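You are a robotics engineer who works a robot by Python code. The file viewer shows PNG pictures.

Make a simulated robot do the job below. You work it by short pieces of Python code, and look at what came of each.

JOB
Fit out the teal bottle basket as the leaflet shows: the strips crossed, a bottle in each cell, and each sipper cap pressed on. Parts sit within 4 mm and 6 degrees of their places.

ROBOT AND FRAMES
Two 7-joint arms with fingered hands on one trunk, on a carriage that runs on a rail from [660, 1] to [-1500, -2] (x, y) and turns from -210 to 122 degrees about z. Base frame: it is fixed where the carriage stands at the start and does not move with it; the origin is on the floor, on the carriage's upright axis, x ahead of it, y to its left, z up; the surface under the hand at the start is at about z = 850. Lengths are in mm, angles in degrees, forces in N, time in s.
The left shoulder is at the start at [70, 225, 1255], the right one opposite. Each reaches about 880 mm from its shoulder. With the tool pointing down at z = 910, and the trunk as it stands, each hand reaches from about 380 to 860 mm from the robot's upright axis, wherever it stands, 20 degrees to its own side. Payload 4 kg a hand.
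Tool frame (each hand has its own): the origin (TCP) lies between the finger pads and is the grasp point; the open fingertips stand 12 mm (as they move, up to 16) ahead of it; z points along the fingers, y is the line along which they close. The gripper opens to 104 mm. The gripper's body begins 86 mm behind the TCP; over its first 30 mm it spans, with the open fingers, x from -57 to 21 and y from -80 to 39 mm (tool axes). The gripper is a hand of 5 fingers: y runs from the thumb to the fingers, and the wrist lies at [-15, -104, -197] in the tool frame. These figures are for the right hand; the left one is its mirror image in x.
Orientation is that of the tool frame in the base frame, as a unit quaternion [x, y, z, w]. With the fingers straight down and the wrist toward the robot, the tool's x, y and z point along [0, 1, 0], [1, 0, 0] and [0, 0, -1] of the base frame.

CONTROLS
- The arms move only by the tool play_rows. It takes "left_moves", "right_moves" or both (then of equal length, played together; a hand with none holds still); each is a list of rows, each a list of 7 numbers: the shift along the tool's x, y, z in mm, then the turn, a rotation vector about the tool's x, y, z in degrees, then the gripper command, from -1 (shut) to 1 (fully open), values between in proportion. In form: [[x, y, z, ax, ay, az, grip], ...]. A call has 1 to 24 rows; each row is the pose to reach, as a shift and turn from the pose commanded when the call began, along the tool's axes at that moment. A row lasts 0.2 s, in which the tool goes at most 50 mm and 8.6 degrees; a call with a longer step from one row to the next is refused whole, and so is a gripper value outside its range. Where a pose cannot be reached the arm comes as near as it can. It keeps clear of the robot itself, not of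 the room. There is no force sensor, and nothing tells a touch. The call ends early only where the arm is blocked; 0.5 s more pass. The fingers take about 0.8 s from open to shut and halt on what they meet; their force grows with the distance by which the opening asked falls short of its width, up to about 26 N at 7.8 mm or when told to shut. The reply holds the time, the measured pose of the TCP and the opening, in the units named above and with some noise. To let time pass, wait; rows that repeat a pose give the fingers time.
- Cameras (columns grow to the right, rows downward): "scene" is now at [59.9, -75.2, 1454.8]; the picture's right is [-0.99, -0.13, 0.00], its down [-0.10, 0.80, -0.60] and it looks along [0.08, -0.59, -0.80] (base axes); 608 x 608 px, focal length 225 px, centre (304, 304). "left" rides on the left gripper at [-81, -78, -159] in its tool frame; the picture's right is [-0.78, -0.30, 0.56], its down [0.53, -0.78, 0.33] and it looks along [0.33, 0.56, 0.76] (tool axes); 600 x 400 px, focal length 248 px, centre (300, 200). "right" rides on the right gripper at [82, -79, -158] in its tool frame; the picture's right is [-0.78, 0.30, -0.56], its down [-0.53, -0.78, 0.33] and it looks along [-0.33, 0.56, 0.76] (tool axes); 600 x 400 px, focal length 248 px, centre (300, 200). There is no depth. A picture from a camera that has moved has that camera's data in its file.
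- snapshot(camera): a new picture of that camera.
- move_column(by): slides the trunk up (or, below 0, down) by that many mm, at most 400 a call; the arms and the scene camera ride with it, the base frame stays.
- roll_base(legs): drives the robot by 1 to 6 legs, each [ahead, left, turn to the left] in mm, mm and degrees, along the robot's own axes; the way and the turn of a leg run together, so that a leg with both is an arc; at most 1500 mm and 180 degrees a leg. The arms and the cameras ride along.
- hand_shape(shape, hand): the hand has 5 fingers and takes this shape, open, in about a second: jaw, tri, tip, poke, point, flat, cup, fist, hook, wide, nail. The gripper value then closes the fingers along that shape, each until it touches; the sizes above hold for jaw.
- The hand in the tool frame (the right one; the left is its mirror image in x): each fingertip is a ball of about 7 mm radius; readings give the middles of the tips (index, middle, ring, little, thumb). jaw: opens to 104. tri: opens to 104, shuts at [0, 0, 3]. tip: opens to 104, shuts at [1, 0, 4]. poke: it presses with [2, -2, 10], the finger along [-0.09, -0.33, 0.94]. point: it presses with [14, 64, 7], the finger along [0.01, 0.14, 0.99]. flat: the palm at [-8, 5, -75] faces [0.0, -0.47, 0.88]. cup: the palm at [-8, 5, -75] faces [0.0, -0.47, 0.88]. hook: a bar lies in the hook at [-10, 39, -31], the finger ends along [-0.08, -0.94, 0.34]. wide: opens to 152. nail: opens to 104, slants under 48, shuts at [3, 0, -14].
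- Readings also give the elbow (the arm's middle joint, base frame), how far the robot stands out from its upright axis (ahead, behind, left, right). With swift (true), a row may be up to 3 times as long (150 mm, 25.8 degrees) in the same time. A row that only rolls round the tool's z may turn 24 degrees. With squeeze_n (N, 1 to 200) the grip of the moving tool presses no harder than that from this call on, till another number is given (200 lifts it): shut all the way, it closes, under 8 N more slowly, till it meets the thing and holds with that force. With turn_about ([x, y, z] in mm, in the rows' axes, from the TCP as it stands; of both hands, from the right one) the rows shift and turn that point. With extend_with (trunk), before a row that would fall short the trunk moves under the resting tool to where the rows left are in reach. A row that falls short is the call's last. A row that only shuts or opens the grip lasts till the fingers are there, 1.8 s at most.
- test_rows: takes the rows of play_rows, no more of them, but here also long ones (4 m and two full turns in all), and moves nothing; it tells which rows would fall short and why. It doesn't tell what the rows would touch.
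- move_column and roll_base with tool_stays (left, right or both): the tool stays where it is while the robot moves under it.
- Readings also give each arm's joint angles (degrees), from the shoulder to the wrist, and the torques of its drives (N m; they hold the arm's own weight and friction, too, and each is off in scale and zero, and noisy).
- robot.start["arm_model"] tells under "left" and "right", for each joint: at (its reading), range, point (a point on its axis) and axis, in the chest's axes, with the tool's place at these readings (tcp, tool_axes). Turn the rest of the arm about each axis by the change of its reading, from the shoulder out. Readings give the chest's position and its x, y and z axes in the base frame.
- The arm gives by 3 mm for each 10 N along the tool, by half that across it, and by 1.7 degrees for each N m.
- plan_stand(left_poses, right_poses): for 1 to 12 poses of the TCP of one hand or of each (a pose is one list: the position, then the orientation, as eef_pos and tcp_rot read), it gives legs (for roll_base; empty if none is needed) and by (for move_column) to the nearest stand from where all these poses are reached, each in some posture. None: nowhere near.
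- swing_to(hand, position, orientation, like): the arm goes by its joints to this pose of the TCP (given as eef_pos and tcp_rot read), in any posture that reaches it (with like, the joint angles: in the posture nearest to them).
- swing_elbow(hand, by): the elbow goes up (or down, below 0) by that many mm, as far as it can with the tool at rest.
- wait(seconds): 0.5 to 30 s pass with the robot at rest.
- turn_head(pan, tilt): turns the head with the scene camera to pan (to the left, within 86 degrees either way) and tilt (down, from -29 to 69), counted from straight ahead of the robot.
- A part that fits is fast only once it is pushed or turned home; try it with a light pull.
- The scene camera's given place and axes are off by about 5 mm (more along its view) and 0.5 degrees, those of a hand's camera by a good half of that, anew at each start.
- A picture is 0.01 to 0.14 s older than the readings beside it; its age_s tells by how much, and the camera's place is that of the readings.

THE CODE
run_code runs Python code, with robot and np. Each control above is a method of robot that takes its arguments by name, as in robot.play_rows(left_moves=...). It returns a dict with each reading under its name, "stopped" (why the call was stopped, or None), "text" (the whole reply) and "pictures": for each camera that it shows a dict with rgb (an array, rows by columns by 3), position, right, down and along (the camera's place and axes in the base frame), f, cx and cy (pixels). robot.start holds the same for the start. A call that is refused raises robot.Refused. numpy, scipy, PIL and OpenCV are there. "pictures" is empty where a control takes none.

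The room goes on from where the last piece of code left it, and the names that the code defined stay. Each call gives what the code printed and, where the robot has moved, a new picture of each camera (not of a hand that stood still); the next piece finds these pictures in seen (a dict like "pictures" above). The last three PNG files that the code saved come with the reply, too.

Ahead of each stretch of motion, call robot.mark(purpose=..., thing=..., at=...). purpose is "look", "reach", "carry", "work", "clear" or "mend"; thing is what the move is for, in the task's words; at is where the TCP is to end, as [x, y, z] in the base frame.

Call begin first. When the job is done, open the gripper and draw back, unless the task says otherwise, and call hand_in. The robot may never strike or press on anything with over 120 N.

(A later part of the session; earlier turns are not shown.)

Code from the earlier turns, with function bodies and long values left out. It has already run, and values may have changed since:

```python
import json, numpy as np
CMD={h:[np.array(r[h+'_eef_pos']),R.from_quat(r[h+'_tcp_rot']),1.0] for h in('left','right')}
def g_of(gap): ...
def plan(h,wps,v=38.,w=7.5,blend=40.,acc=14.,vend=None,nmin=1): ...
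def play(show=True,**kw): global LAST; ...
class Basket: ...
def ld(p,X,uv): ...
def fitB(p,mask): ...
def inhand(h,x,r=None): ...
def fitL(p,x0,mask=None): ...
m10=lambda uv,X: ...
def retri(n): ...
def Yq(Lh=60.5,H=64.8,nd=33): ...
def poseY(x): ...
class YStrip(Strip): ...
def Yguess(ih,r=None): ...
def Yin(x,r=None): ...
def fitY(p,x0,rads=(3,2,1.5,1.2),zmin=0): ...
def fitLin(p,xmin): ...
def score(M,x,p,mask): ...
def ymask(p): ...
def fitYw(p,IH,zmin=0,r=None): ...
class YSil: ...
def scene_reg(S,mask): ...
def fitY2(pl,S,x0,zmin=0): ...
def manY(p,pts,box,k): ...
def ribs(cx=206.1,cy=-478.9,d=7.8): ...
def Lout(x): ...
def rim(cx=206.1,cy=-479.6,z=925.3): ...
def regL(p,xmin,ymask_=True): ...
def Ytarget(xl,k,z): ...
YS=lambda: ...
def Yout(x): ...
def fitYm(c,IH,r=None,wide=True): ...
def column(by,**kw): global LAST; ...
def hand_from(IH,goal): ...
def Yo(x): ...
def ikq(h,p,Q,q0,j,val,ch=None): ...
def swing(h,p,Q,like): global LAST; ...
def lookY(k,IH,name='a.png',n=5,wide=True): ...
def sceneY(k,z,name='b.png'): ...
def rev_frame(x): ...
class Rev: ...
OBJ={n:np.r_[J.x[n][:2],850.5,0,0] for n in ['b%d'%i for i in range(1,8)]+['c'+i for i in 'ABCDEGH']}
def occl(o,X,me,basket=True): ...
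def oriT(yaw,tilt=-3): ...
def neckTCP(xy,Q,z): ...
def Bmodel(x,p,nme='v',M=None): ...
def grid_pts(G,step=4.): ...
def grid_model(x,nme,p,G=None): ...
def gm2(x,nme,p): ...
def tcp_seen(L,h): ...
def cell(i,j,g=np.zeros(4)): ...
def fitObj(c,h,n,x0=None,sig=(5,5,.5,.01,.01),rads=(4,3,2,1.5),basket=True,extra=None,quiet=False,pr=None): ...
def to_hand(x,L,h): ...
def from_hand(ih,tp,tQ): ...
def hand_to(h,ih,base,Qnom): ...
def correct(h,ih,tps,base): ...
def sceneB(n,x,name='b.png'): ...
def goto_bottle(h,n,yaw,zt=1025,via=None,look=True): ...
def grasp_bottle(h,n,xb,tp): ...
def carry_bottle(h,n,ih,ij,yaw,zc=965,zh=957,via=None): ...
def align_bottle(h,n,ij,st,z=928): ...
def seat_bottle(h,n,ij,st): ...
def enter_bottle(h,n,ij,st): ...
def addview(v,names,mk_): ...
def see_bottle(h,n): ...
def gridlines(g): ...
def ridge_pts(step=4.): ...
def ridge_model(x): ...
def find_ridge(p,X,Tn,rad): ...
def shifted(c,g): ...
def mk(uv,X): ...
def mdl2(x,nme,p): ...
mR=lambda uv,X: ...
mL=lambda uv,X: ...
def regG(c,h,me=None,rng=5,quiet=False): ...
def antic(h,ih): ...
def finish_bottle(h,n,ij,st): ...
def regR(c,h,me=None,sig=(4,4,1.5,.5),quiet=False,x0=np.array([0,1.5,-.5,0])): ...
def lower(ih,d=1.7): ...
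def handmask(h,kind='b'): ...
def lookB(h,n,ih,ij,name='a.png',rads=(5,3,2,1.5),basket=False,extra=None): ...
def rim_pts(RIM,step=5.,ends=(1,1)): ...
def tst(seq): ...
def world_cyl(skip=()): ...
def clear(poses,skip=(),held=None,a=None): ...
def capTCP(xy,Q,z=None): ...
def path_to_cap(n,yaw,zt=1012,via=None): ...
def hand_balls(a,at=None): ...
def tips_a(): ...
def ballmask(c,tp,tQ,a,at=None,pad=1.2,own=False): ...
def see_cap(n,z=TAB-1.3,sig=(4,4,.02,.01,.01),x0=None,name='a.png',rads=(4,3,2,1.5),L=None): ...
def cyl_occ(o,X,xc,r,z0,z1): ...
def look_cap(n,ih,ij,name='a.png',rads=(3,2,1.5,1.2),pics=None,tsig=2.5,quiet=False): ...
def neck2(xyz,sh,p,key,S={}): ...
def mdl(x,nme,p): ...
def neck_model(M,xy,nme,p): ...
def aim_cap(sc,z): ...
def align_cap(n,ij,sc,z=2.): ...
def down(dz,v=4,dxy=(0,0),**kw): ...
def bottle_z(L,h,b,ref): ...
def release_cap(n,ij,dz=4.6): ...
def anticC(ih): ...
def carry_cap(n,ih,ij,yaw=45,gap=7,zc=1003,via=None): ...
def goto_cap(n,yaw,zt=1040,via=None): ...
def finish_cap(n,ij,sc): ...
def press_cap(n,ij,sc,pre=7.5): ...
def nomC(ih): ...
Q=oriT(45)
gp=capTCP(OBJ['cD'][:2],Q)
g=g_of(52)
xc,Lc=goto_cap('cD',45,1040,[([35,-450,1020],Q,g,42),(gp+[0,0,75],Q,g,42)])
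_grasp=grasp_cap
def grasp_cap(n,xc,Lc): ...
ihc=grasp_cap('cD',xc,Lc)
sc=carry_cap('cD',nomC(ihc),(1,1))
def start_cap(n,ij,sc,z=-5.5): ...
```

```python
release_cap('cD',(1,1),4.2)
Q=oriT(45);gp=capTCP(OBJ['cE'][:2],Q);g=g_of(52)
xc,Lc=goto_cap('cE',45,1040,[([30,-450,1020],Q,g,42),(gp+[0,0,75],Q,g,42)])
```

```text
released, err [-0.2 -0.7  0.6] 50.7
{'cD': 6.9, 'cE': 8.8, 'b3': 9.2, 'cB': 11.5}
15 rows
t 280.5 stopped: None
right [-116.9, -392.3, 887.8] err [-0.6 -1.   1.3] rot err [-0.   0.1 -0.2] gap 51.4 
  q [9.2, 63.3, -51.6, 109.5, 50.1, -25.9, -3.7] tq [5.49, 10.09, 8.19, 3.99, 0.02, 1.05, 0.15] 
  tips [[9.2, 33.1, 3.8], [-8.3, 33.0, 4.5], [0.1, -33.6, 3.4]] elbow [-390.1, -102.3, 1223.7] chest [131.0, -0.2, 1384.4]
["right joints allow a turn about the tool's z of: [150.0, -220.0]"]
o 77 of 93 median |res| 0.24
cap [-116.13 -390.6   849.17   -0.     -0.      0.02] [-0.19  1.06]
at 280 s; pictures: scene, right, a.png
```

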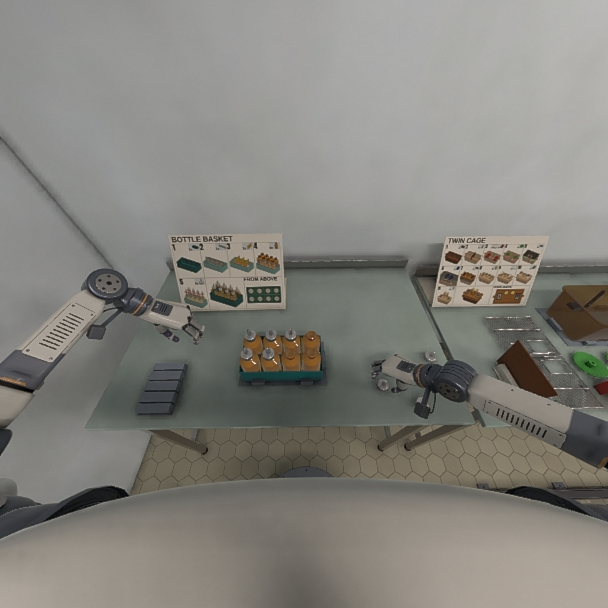

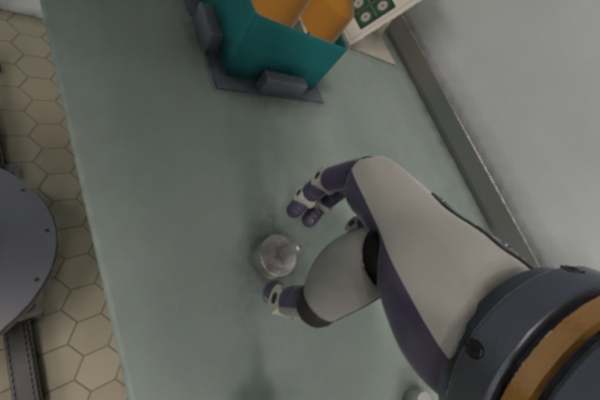

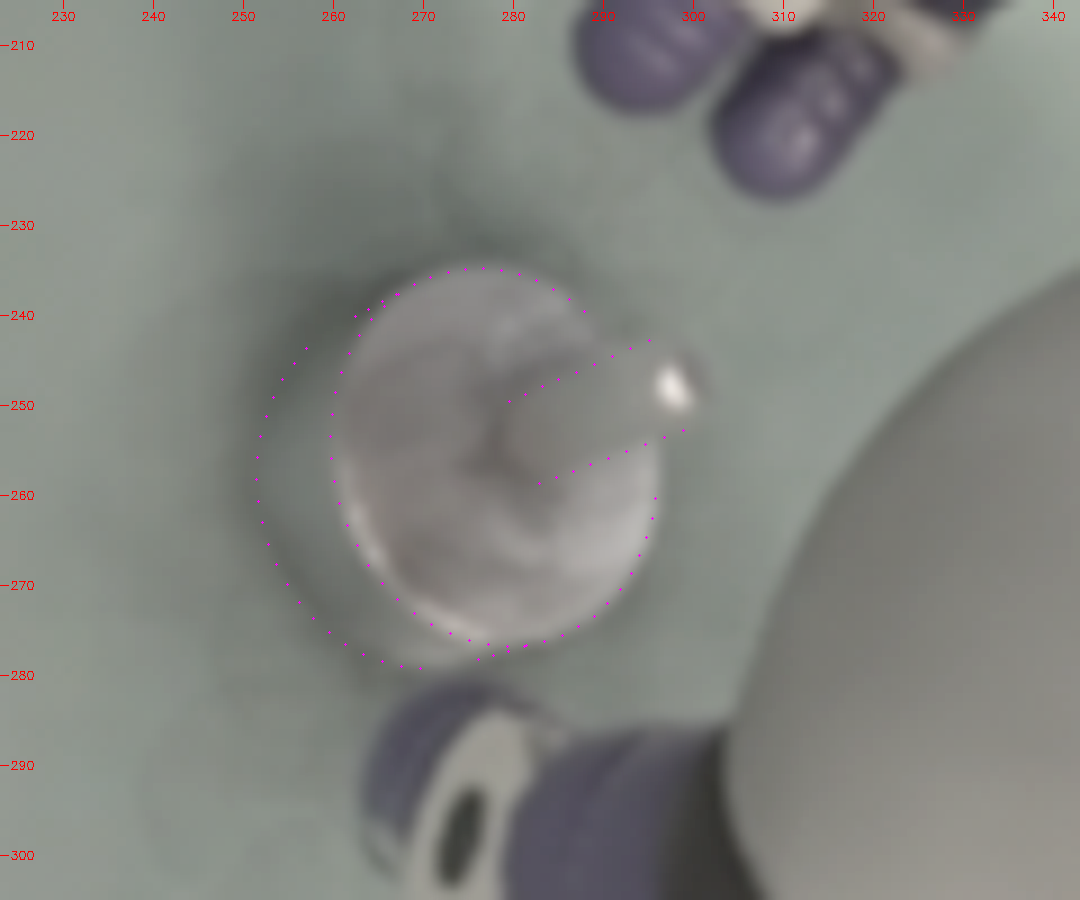

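```python
def nomC(ih): return np.array([.5*ih[0][0]-.5,.7*ih[0][1],.5*(ih[0][2]+15.)]),np.array([.0,.04,-.9992])
ihc=grasp_cap('cE',xc,Lc)
sc=carry_cap('cE',nomC(ihc),(1,0))
```

```text
cmd-seen [-0.61 -0.59 -0.05]
1 rows
t 283.0 stopped: None
right [-118.0, -391.9, 864.4] err [-2.3 -0.3  2.4] rot err [ 0.1  0.2 -0.2] gap 27.0 
  q [9.3, 60.9, -53.2, 105.5, 50.2, -24.0, -6.0] tq [5.38, 9.11, 7.03, 3.85, 0.05, 1.09, 0.09] 
  tips [[9.5, 17.9, 4.3], [-9.3, 19.7, 4.3], [0.8, -24.9, 3.2]] elbow [-383.8, -103.1, 1210.2] chest [131.0, 0.2, 1384.4]
["right joints allow a turn about the tool's z of: [130.0, -10.0]"]
o 68 of 104 median |res| 0.15
cap [-119.66 -390.58  849.09   -1.95    0.39    0.02] [-3.72  1.08]
in hand (array([-1.6 , -2.66, 14.15]), array([ 0.03,  0.03, -1.  ]))
{'b6': 3.5, 'cF': 19.1, 'b7': 19.5, 'b4': 21.6}
14 rows
t 286.1 stopped: None
right [178.0, -446.8, 1003.0] err [-0.6 -1.5  1.3] rot err [-0.2 -0.3  0. ] gap 26.5 
  q [30.7, 18.7, -58.9, 111.2, 23.7, -71.6, 21.3] tq [8.97, -1.18, 6.56, 5.28, -0.35, 1.13, 0.08] 
  tips [[9.1, 17.7, 3.4], [-9.3, 19.7, 4.3], [-0.3, -23.7, 2.5]] elbow [-189.3, -243.2, 1108.2] chest [130.8, -0.1, 1383.9]
["right joints allow a turn about the tool's z of: [70.0, -200.0]"]
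right.b 76 of 120 median |res| 0.28
right.c 83 of 124 median |res| 0.22
left.b 49 of 120 median |res| 0.14
left.c 44 of 68 median |res| 0.13
cap-neck [ 0.77 -0.73  9.48] tilt [-1.05  0.93] offs [-1.23  3.1  -0.25] [-1.44  1.07  1.89] in hand [-1.72 -2.48 13.28] [ 0.03  0.04 -1.  ] seen-cmd [ 0.25 -0.29  1.48]
at 286 s; pictures: scene, right, b.png, a.png
```

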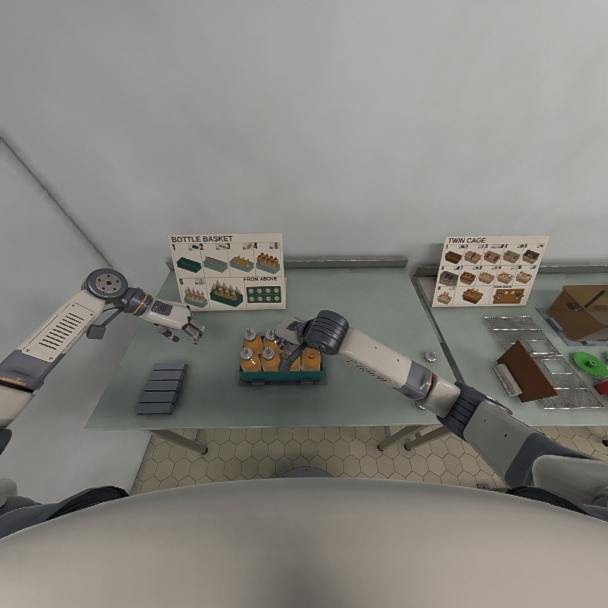

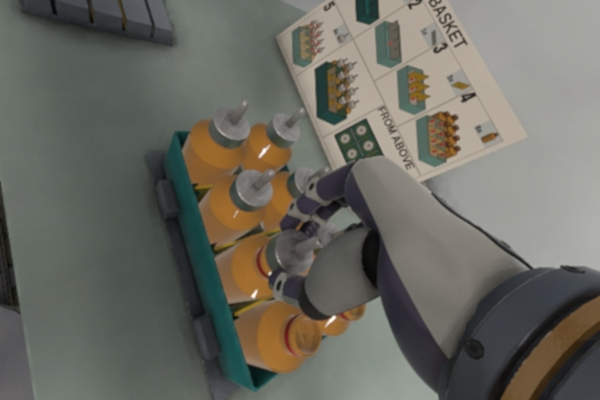

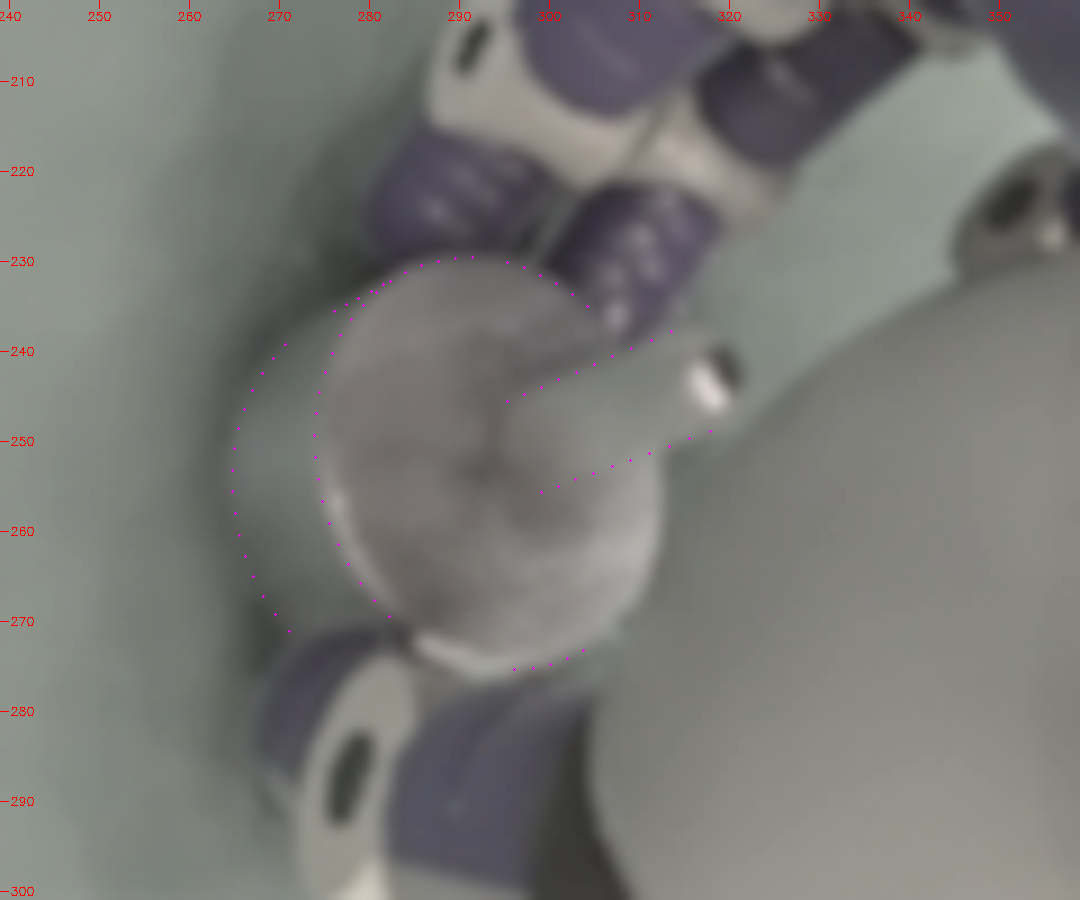

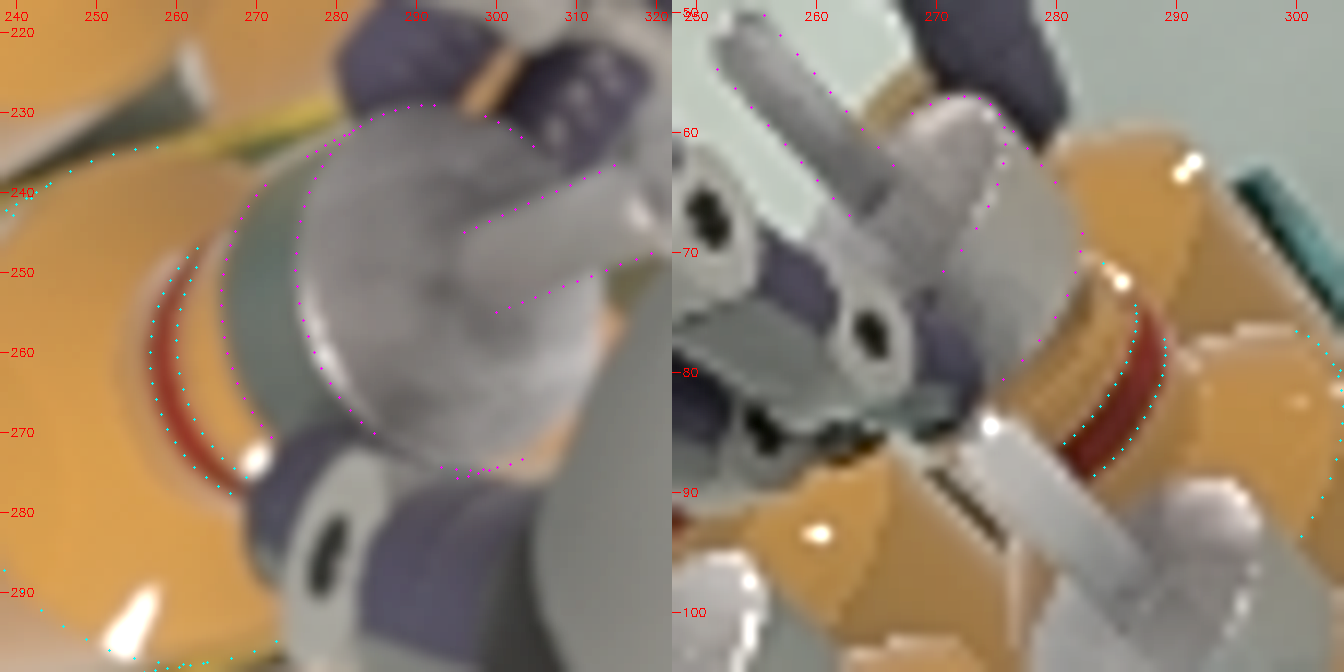

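```python
s2,ok=finish_cap('cE',(1,0),sc)
```

```text
right.b 38 of 120 median |res| 0.22
right.c 76 of 124 median |res| 0.13
left.b 30 of 120 median |res| 0.23
left.c 42 of 67 median |res| 0.07
cap-neck [-1.02  0.23 -7.23] tilt [-0.26  0.32] offs [-1.03  3.59  0.6 ] [-1.07  0.98  1.3 ] in hand [-1.88 -2.17 13.82] [ 0.03  0.04 -1.  ] seen-cmd [-0.63  0.82  1.11]
on True err [-0.9 -1.1  0.8]
t  None err [ 0.1 -0.2  9.3] gap 27.2 tips [[9.1, 17.7, 3.4], [-9.1, 17.9, 3.0], [-1.2, -25.5, 2.8]] tq [5.76, 0.75, 1.84, 1.44, 0.07, -0.97, -0.05]
cap-neck [ -0.41   0.07 -12.85] tilt [-0.69  0.49] offs [0.16 2.72 2.09] [0.23 1.72 1.08] in hand [-1.78 -2.64 11.85] [ 0.03  0.05 -1.  ] seen-cmd [ 1.04 -0.43  9.26]
give 8.163199396024833
t  None err [-0.8  0.1  0.2] gap 26.7 tips [[9.1, 17.7, 3.4], [-8.8, 18.7, 2.4], [-1.2, -25.5, 2.8]] tq [9.72, -2.15, 7.26, 4.98, -0.19, 0.96, 0.09]
cap-neck [ -0.39   0.18 -12.45] tilt [-0.72  1.2 ] offs [-0.52  3.25  4.11] [-0.93  2.31  5.46] in hand [-1.87 -2.96 12.62] [ 0.05  0.05 -1.  ] seen-cmd [ 0.7  -0.06 -0.73]
holds True rise of hand 3.1802653821043805
at 289 s; pictures: scene, right, c.png, a.png, b.png
```

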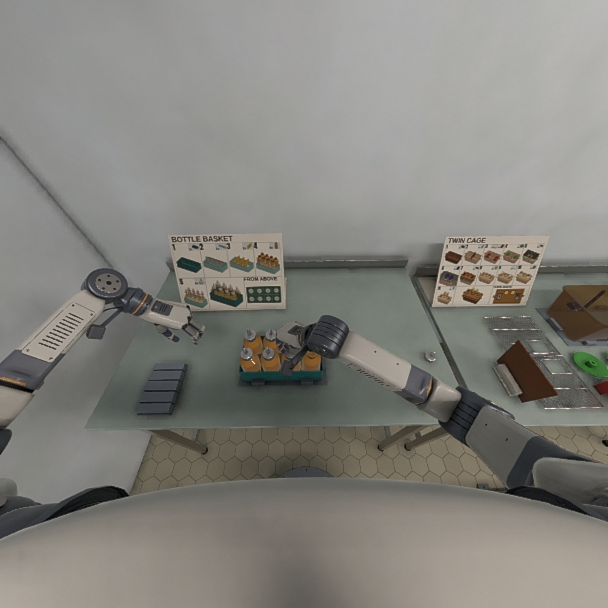

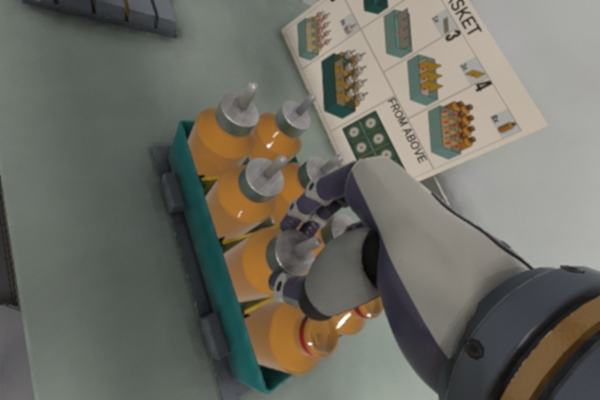

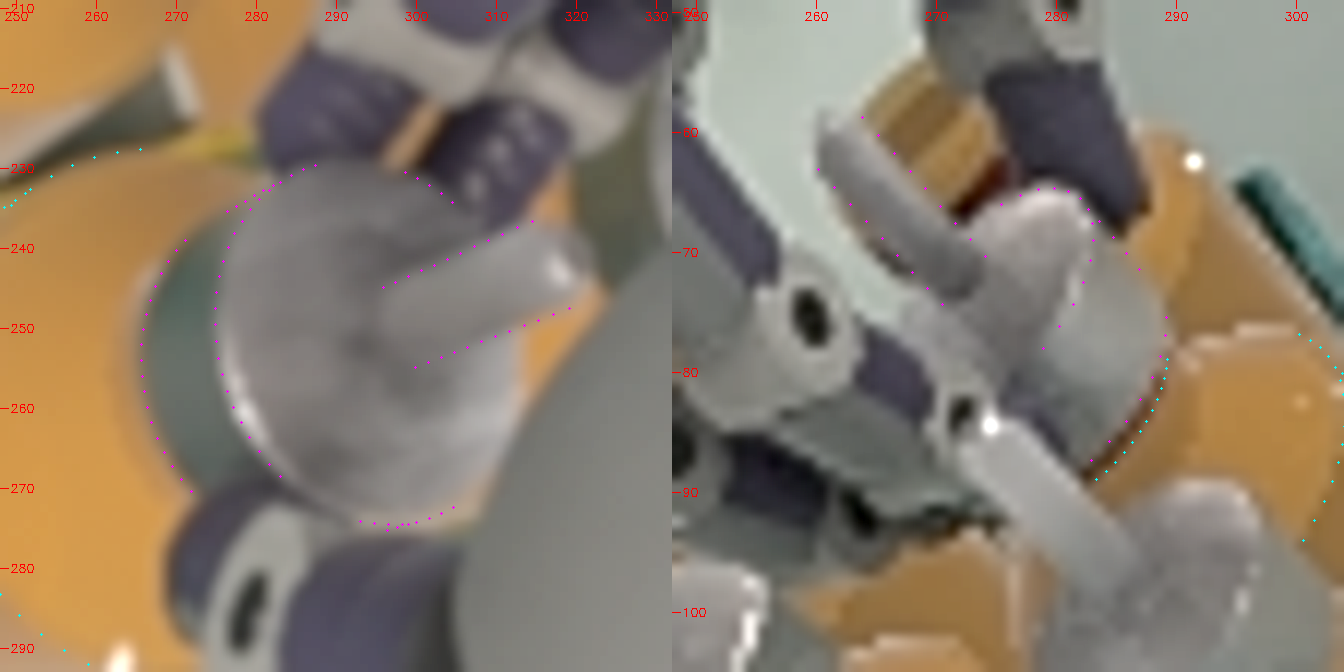

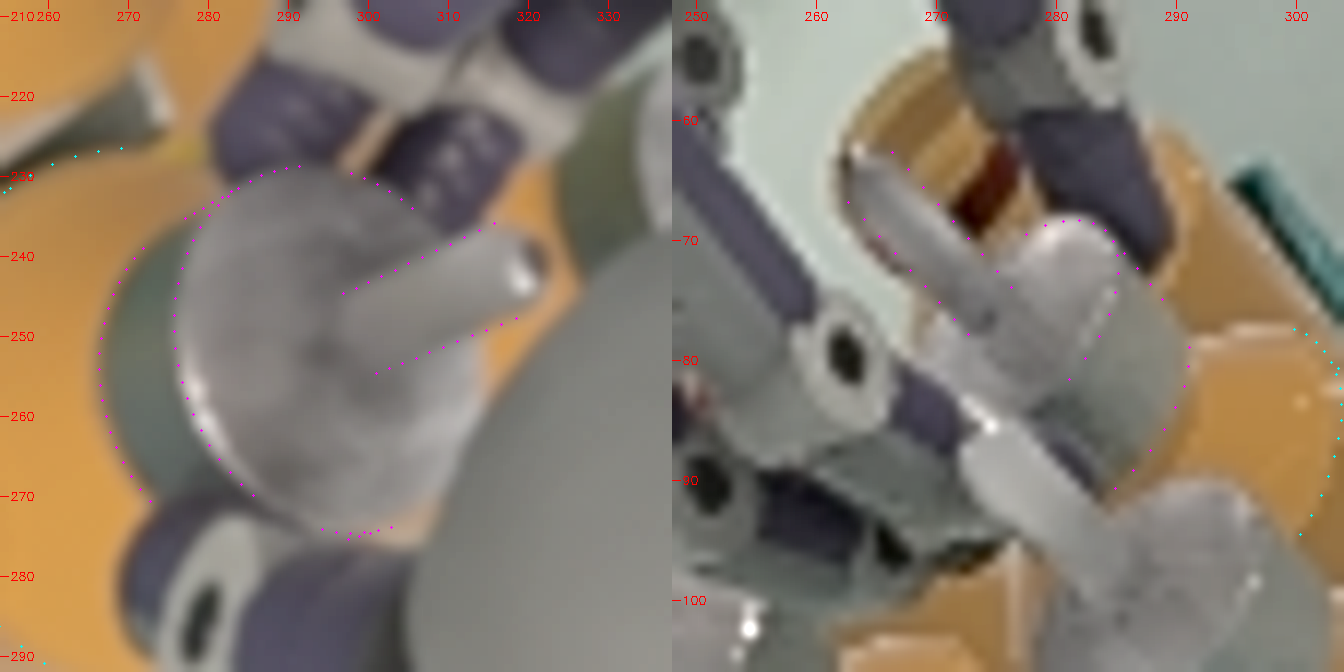

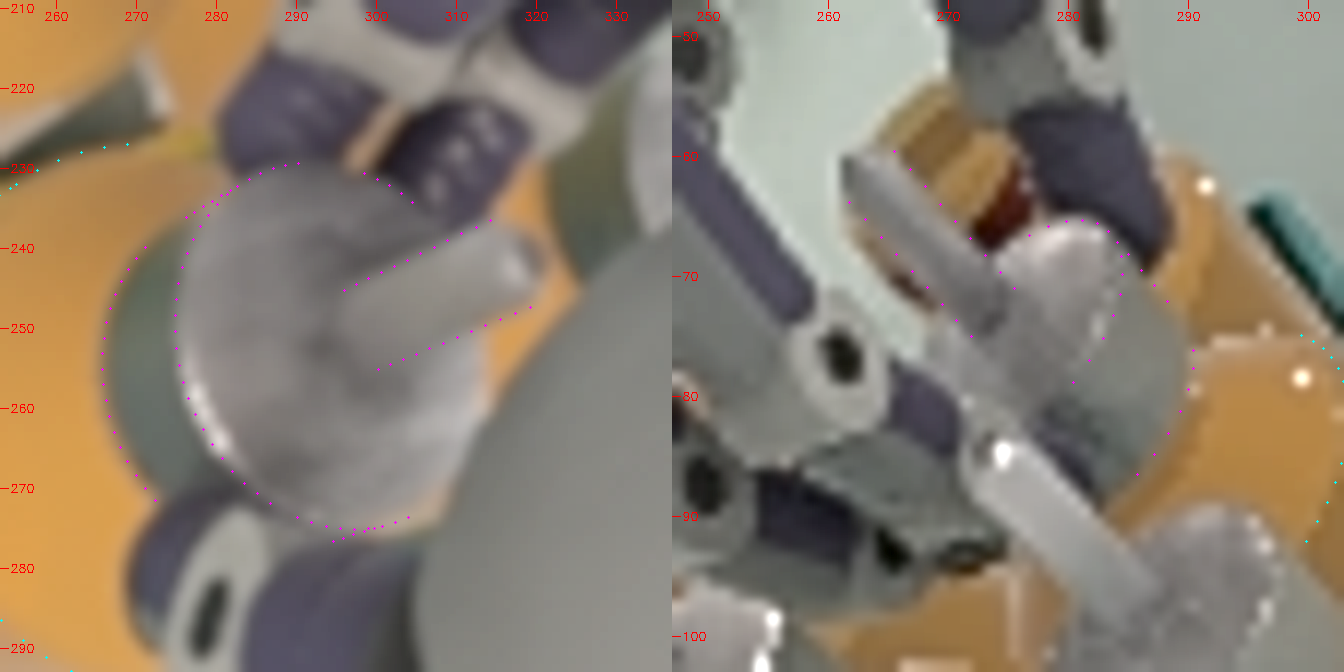

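```python
release_cap('cE',(1,0),4.2)
Q=oriT(30);gp=capTCP(OBJ['cG'][:2],Q);g=g_of(52)
xc,Lc=goto_cap('cG',30,1040,[([20,-460,1025],oriT(40),g,42),(gp+[0,0,70],Q,g,42)])
```

```text
released, err [ 0.2 -0.5  1.9] 50.5
{'cE': 6.9, 'cG': 8.8, 'cF': 8.9, 'b6': 9.2}
18 rows
t 295.3 stopped: None
right [-304.7, -486.1, 886.1] err [-0.2 -0.4 -0.4] rot err [-0.  -0.3  0. ] gap 51.3 
  q [11.3, 63.1, -37.1, 80.6, 95.9, -29.8, -45.0] tq [6.93, 13.92, 9.4, 2.74, 0.13, 0.8, 0.16] 
  tips [[8.0, 32.9, 3.5], [-8.9, 33.0, 3.7], [0.2, -32.9, 3.1]] elbow [-392.0, -110.5, 1226.3] chest [131.2, -1.0, 1384.1]
["right joints allow a turn about the tool's z of: [0.0, -140.0]"]
o 83 of 93 median |res| 0.13
cap [-305.19 -486.82  849.17   -0.      0.      0.03] [-0.96 -0.7 ]
at 295 s; pictures: scene, right, a.png
```

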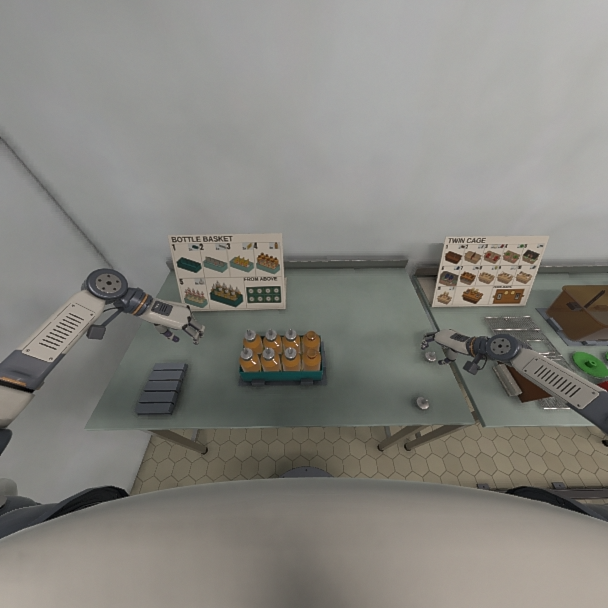

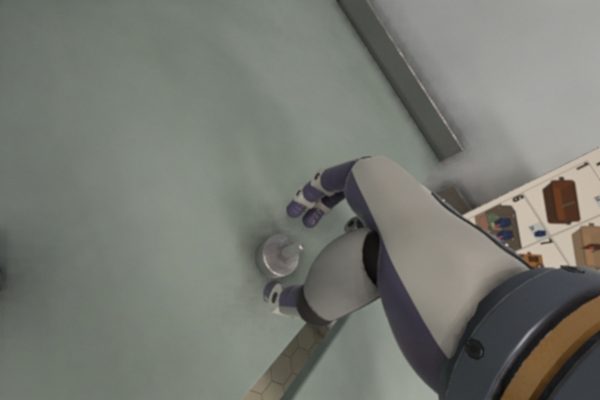

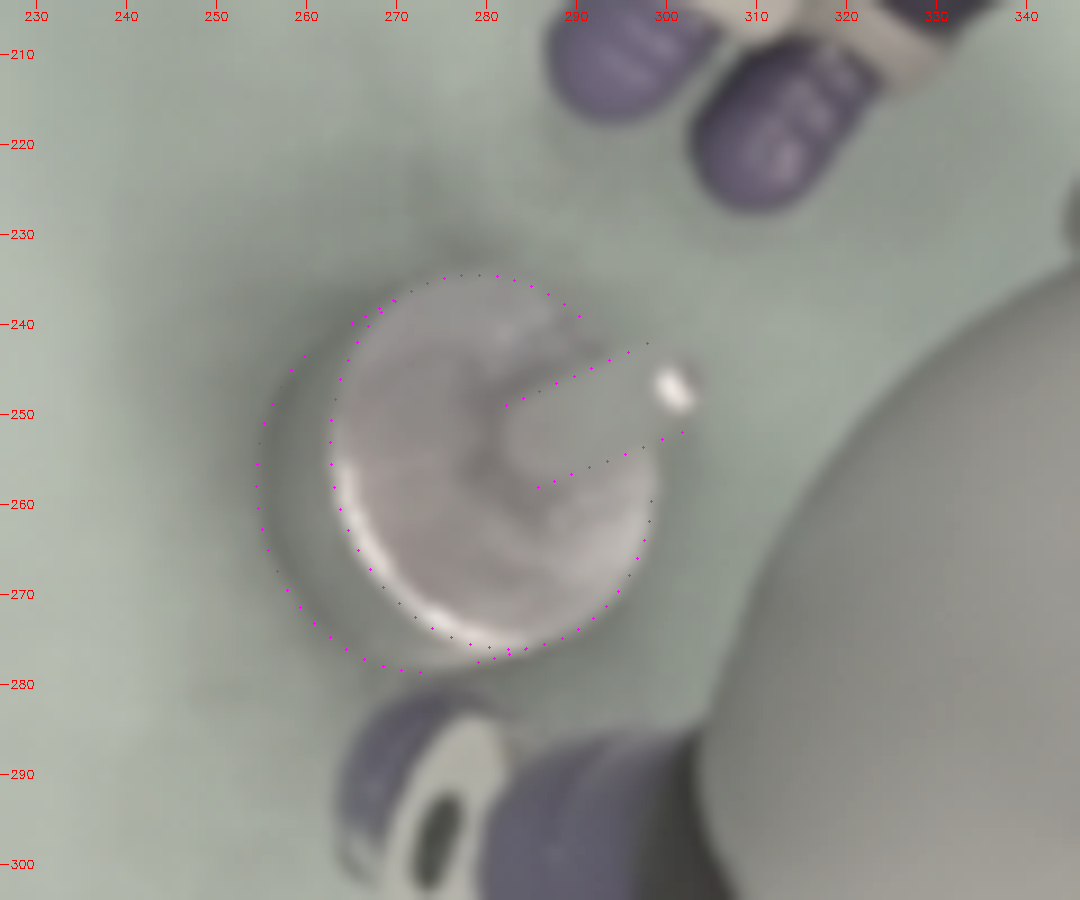

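```python
ihc=grasp_cap('cG',xc,Lc)
sc=carry_cap('cG',nomC(ihc),(0,1))
```

```text
cmd-seen [-0.63 -1.04  0.13]
1 rows
t 297.8 stopped: None
right [-305.1, -488.8, 862.9] err [-0.2 -0.3  0.8] rot err [ 0.3 -0.2  0.1] gap 28.4 
  q [11.8, 59.3, -36.9, 75.8, 96.7, -30.3, -49.3] tq [6.29, 13.01, 8.13, 2.78, 0.26, 0.62, 0.13] 
  tips [[9.3, 18.1, 4.0], [-8.7, 19.4, 3.8], [-0.1, -25.9, 3.3]] elbow [-382.1, -117.5, 1209.4] chest [131.4, -0.8, 1384.1]
["right joints allow a turn about the tool's z of: [0.0, -130.0]"]
o 75 of 104 median |res| 0.15
cap [-305.21 -486.11  849.33   -0.28    0.16    0.06] [-0.98  0.01]
in hand (array([-0.38, -3.42, 13.54]), array([ 0.01,  0.05, -1.  ]))
{'b5': 3.5, 'cD': 21.3, 'b3': 23.9, 'b7': 26.9}
16 rows
t 301.5 stopped: None
right [114.4, -509.7, 1002.4] err [0.6 0.5 1. ] rot err [-0.  -0.1 -0.1] gap 27.1 
  q [35.4, 25.8, -54.5, 104.7, 36.0, -64.8, 12.5] tq [10.06, 0.86, 8.25, 5.02, -0.12, 1.06, 0.06] 
  tips [[9.3, 18.1, 4.0], [-8.7, 19.4, 3.8], [0.1, -24.5, 3.4]] elbow [-227.9, -257.5, 1132.6] chest [130.5, -0.7, 1382.1]
["right joints allow a turn about the tool's z of: [100.0, -190.0]"]
right.b 76 of 120 median |res| 0.19
right.c 83 of 124 median |res| 0.2
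left.b 65 of 120 median |res| 0.17
left.c 40 of 60 median |res| 0.17
cap-neck [ 0.9  -1.62  6.79] tilt [-1.78  0.54] offs [ 0.54  2.39 -1.35] [-2.07  1.76  1.48] in hand [-2.45 -1.19 15.69] [ 0.03  0.03 -1.  ] seen-cmd [1.76 0.46 0.31]
at 301 s; pictures: scene, right, b.png, a.png
```

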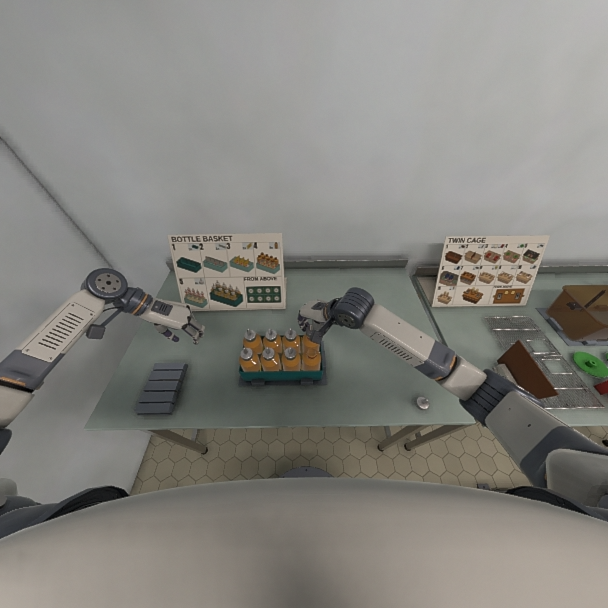

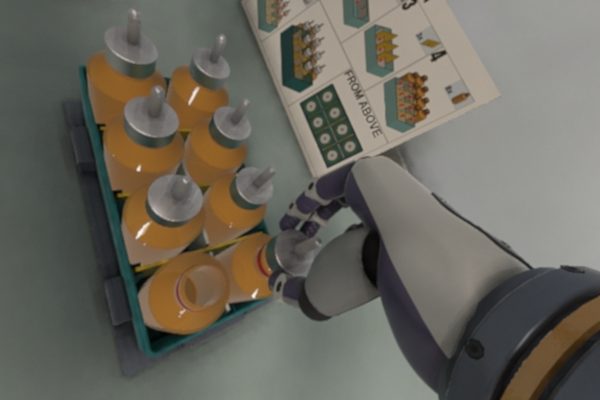

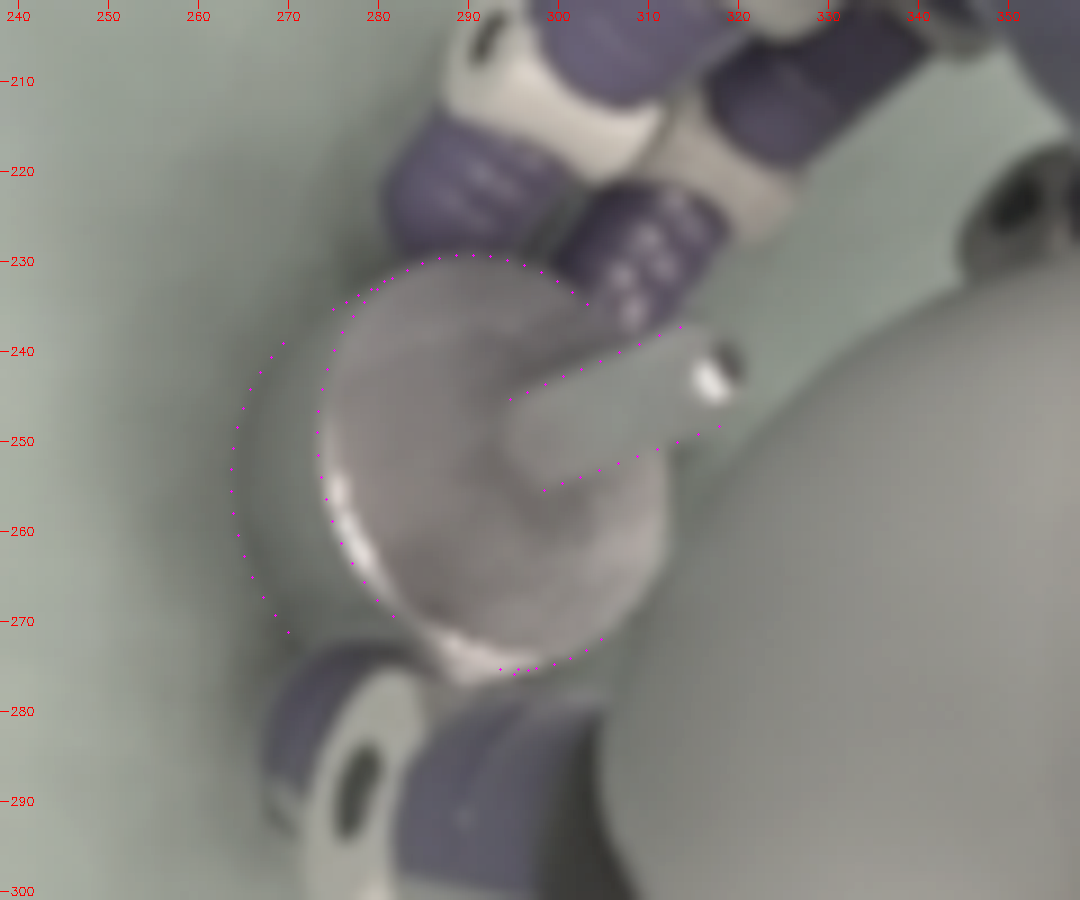

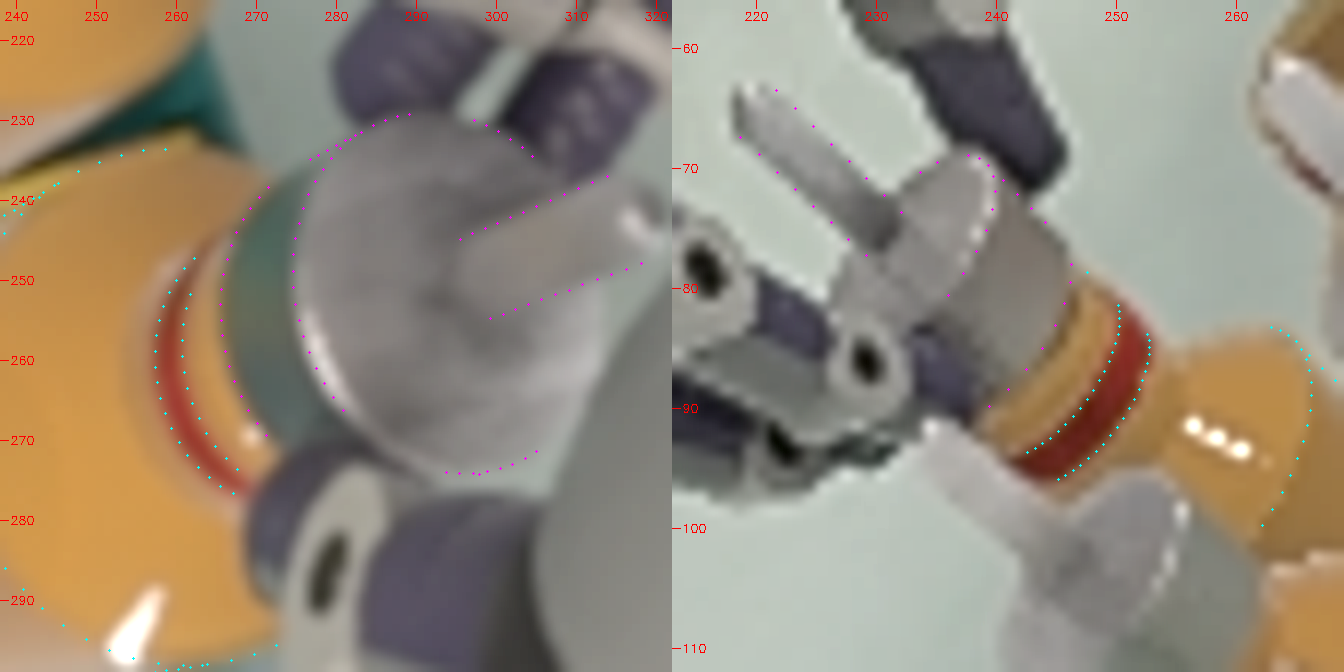

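```python
s2,ok=finish_cap('cG',(0,1),sc)
```

```text
right.b 44 of 120 median |res| 0.14
right.c 77 of 122 median |res| 0.2
left.b 24 of 120 median |res| 0.17
left.c 21 of 35 median |res| 0.18
cap-neck [-0.89  0.25 -5.6 ] tilt [0.73 0.58] offs [-0.45  2.97  2.48] [-1.69  1.53  1.54] in hand [-0.89 -2.91 12.78] [ 0.03  0.04 -1.  ] seen-cmd [ 0.1  -1.08  1.15]
on True err [-0.3 -1.7 -0.7]
t  None err [ 0.7 -0.7  7.1] gap 27.7 tips [[8.7, 16.3, 4.5], [-8.6, 17.7, 2.8], [0.6, -24.9, 3.3]] tq [7.76, 1.57, 3.91, 2.54, -0.19, -0.46, 0.0]
cap-neck [ -0.54   0.56 -12.25] tilt [-0.59  0.82] offs [0.06 4.19 2.55] [-0.69  2.33  1.14] in hand [-1.2  -3.61 10.06] [ 0.05  0.04 -1.  ] seen-cmd [1.36 0.35 6.7 ]
give 5.736667596268626
t  None err [ 0.1 -0.4  0.5] gap 26.4 tips [[9.6, 18.2, 3.6], [-7.4, 19.0, 4.1], [-0.7, -24.6, 3.1]] tq [10.62, 0.24, 7.88, 5.07, -0.01, 1.1, -0.01]
cap-neck [ -0.38   0.12 -12.33] tilt [-0.36  1.19] offs [-2.26  4.4   4.53] [0.09 0.93 3.21] in hand [-1.75 -3.12 11.8 ] [ 0.05  0.04 -1.  ] seen-cmd [-0.79  0.8  -0.43]
holds True rise of hand 3.607990414192045
at 305 s; pictures: scene, right, c.png, a.png, b.png
```

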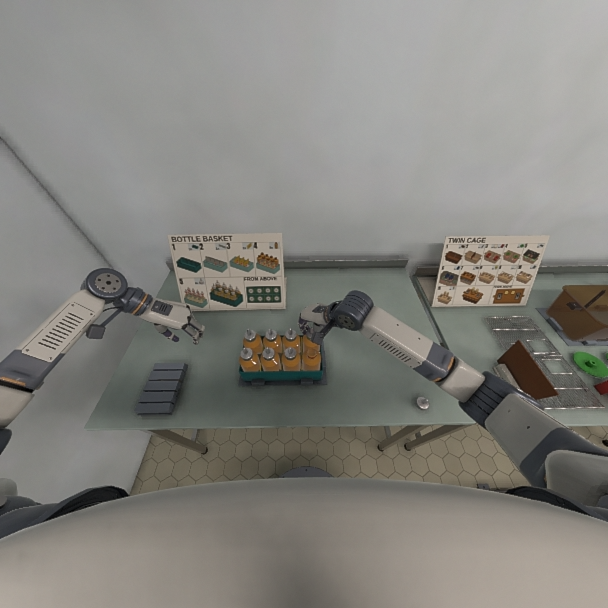

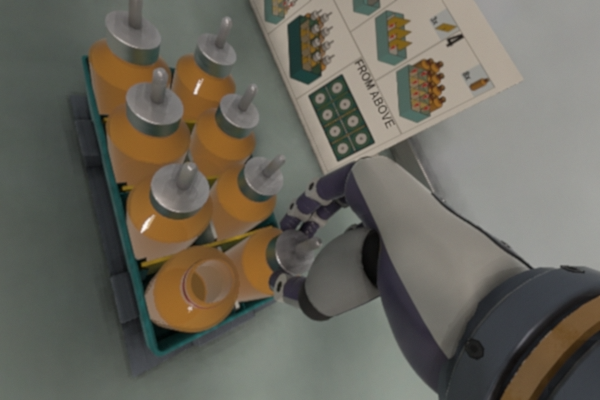

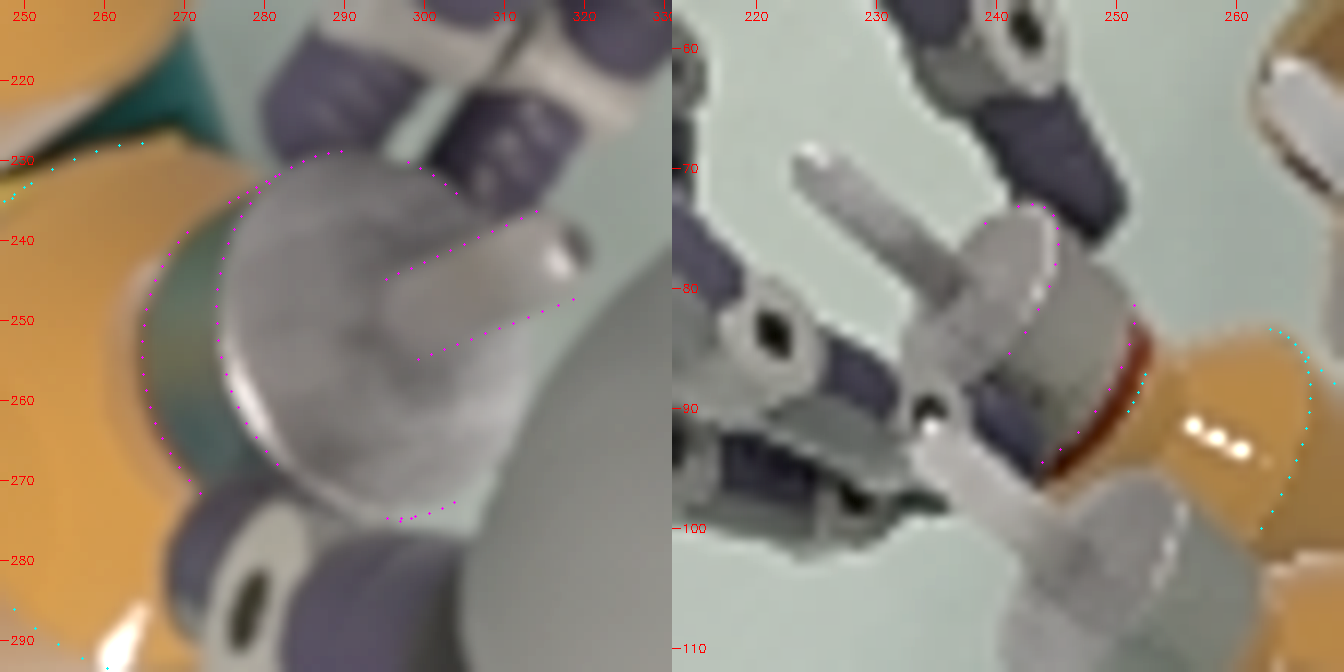

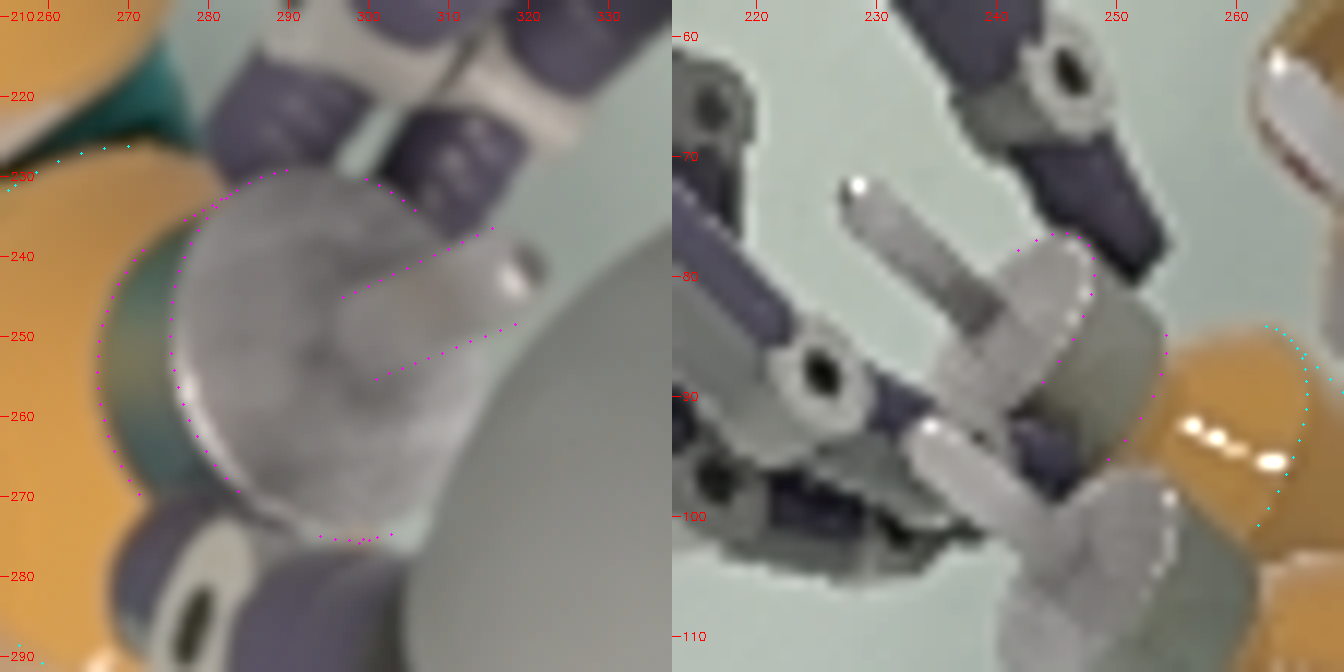

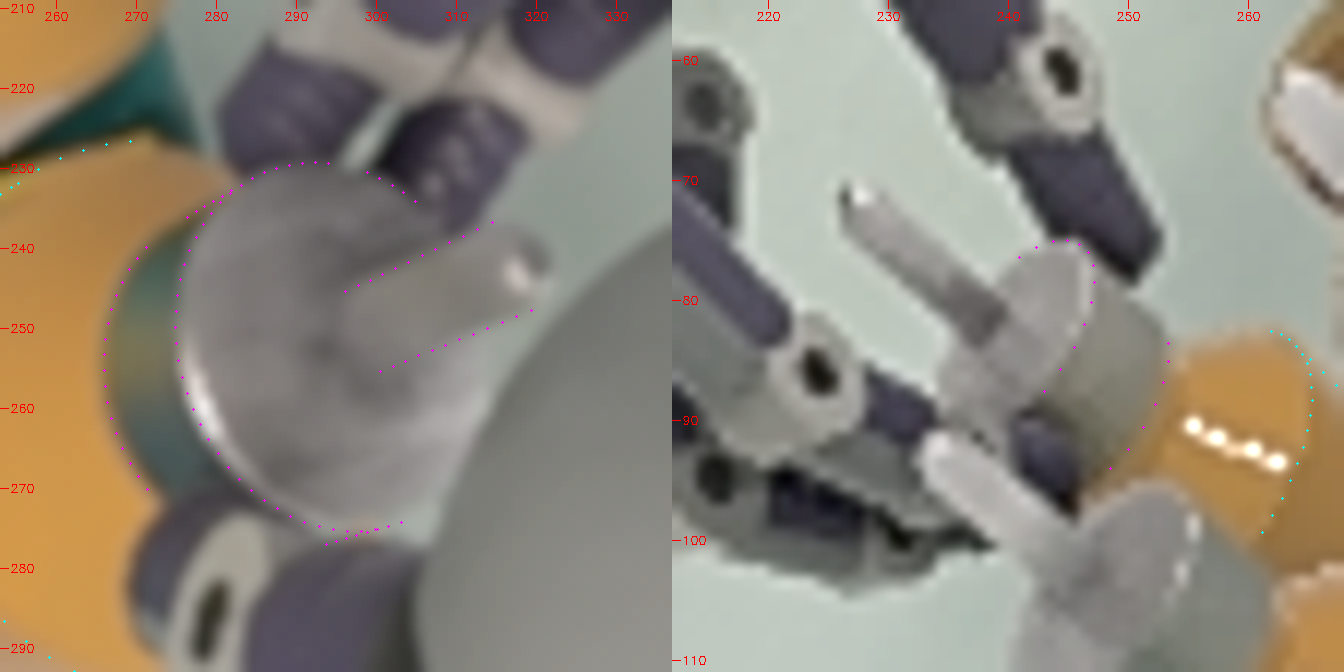

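```python
release_cap('cG',(0,1),3.6)
Q=oriT(40);gp=capTCP(OBJ['cH'][:2],Q);g=g_of(52)
xc,Lc=goto_cap('cH',40,1040,[([20,-465,1025],oriT(45),g,42),(gp+[0,0,70],Q,g,42)])
```

```text
released, err [-0.3 -0.5  0.9] 49.8
{'cG': 6.9, 'cH': 8.8, 'b5': 9.2, 'cD': 12.0}
16 rows
t 311.8 stopped: None
right [-222.5, -334.5, 886.4] err [ 0.  -0.7 -0.1] rot err [-0.1 -0.2 -0.1] gap 50.2 
  q [3.2, 81.2, -58.2, 108.6, 70.2, -4.1, -16.9] tq [4.27, 13.59, 6.37, 2.73, -0.03, 1.05, 0.13] 
  tips [[9.1, 31.8, 4.8], [-8.4, 30.8, 3.8], [-0.2, -33.9, 3.4]] elbow [-427.5, -77.4, 1315.4] chest [131.6, 0.7, 1385.1]
["right joints allow a turn about the tool's z of: [0.0, 0.0]"]
o 77 of 93 median |res| 0.16
cap [-222.88 -333.46  849.17   -0.     -0.      0.05] [-0.64  0.71]
at 312 s; pictures: scene, right, a.png
```

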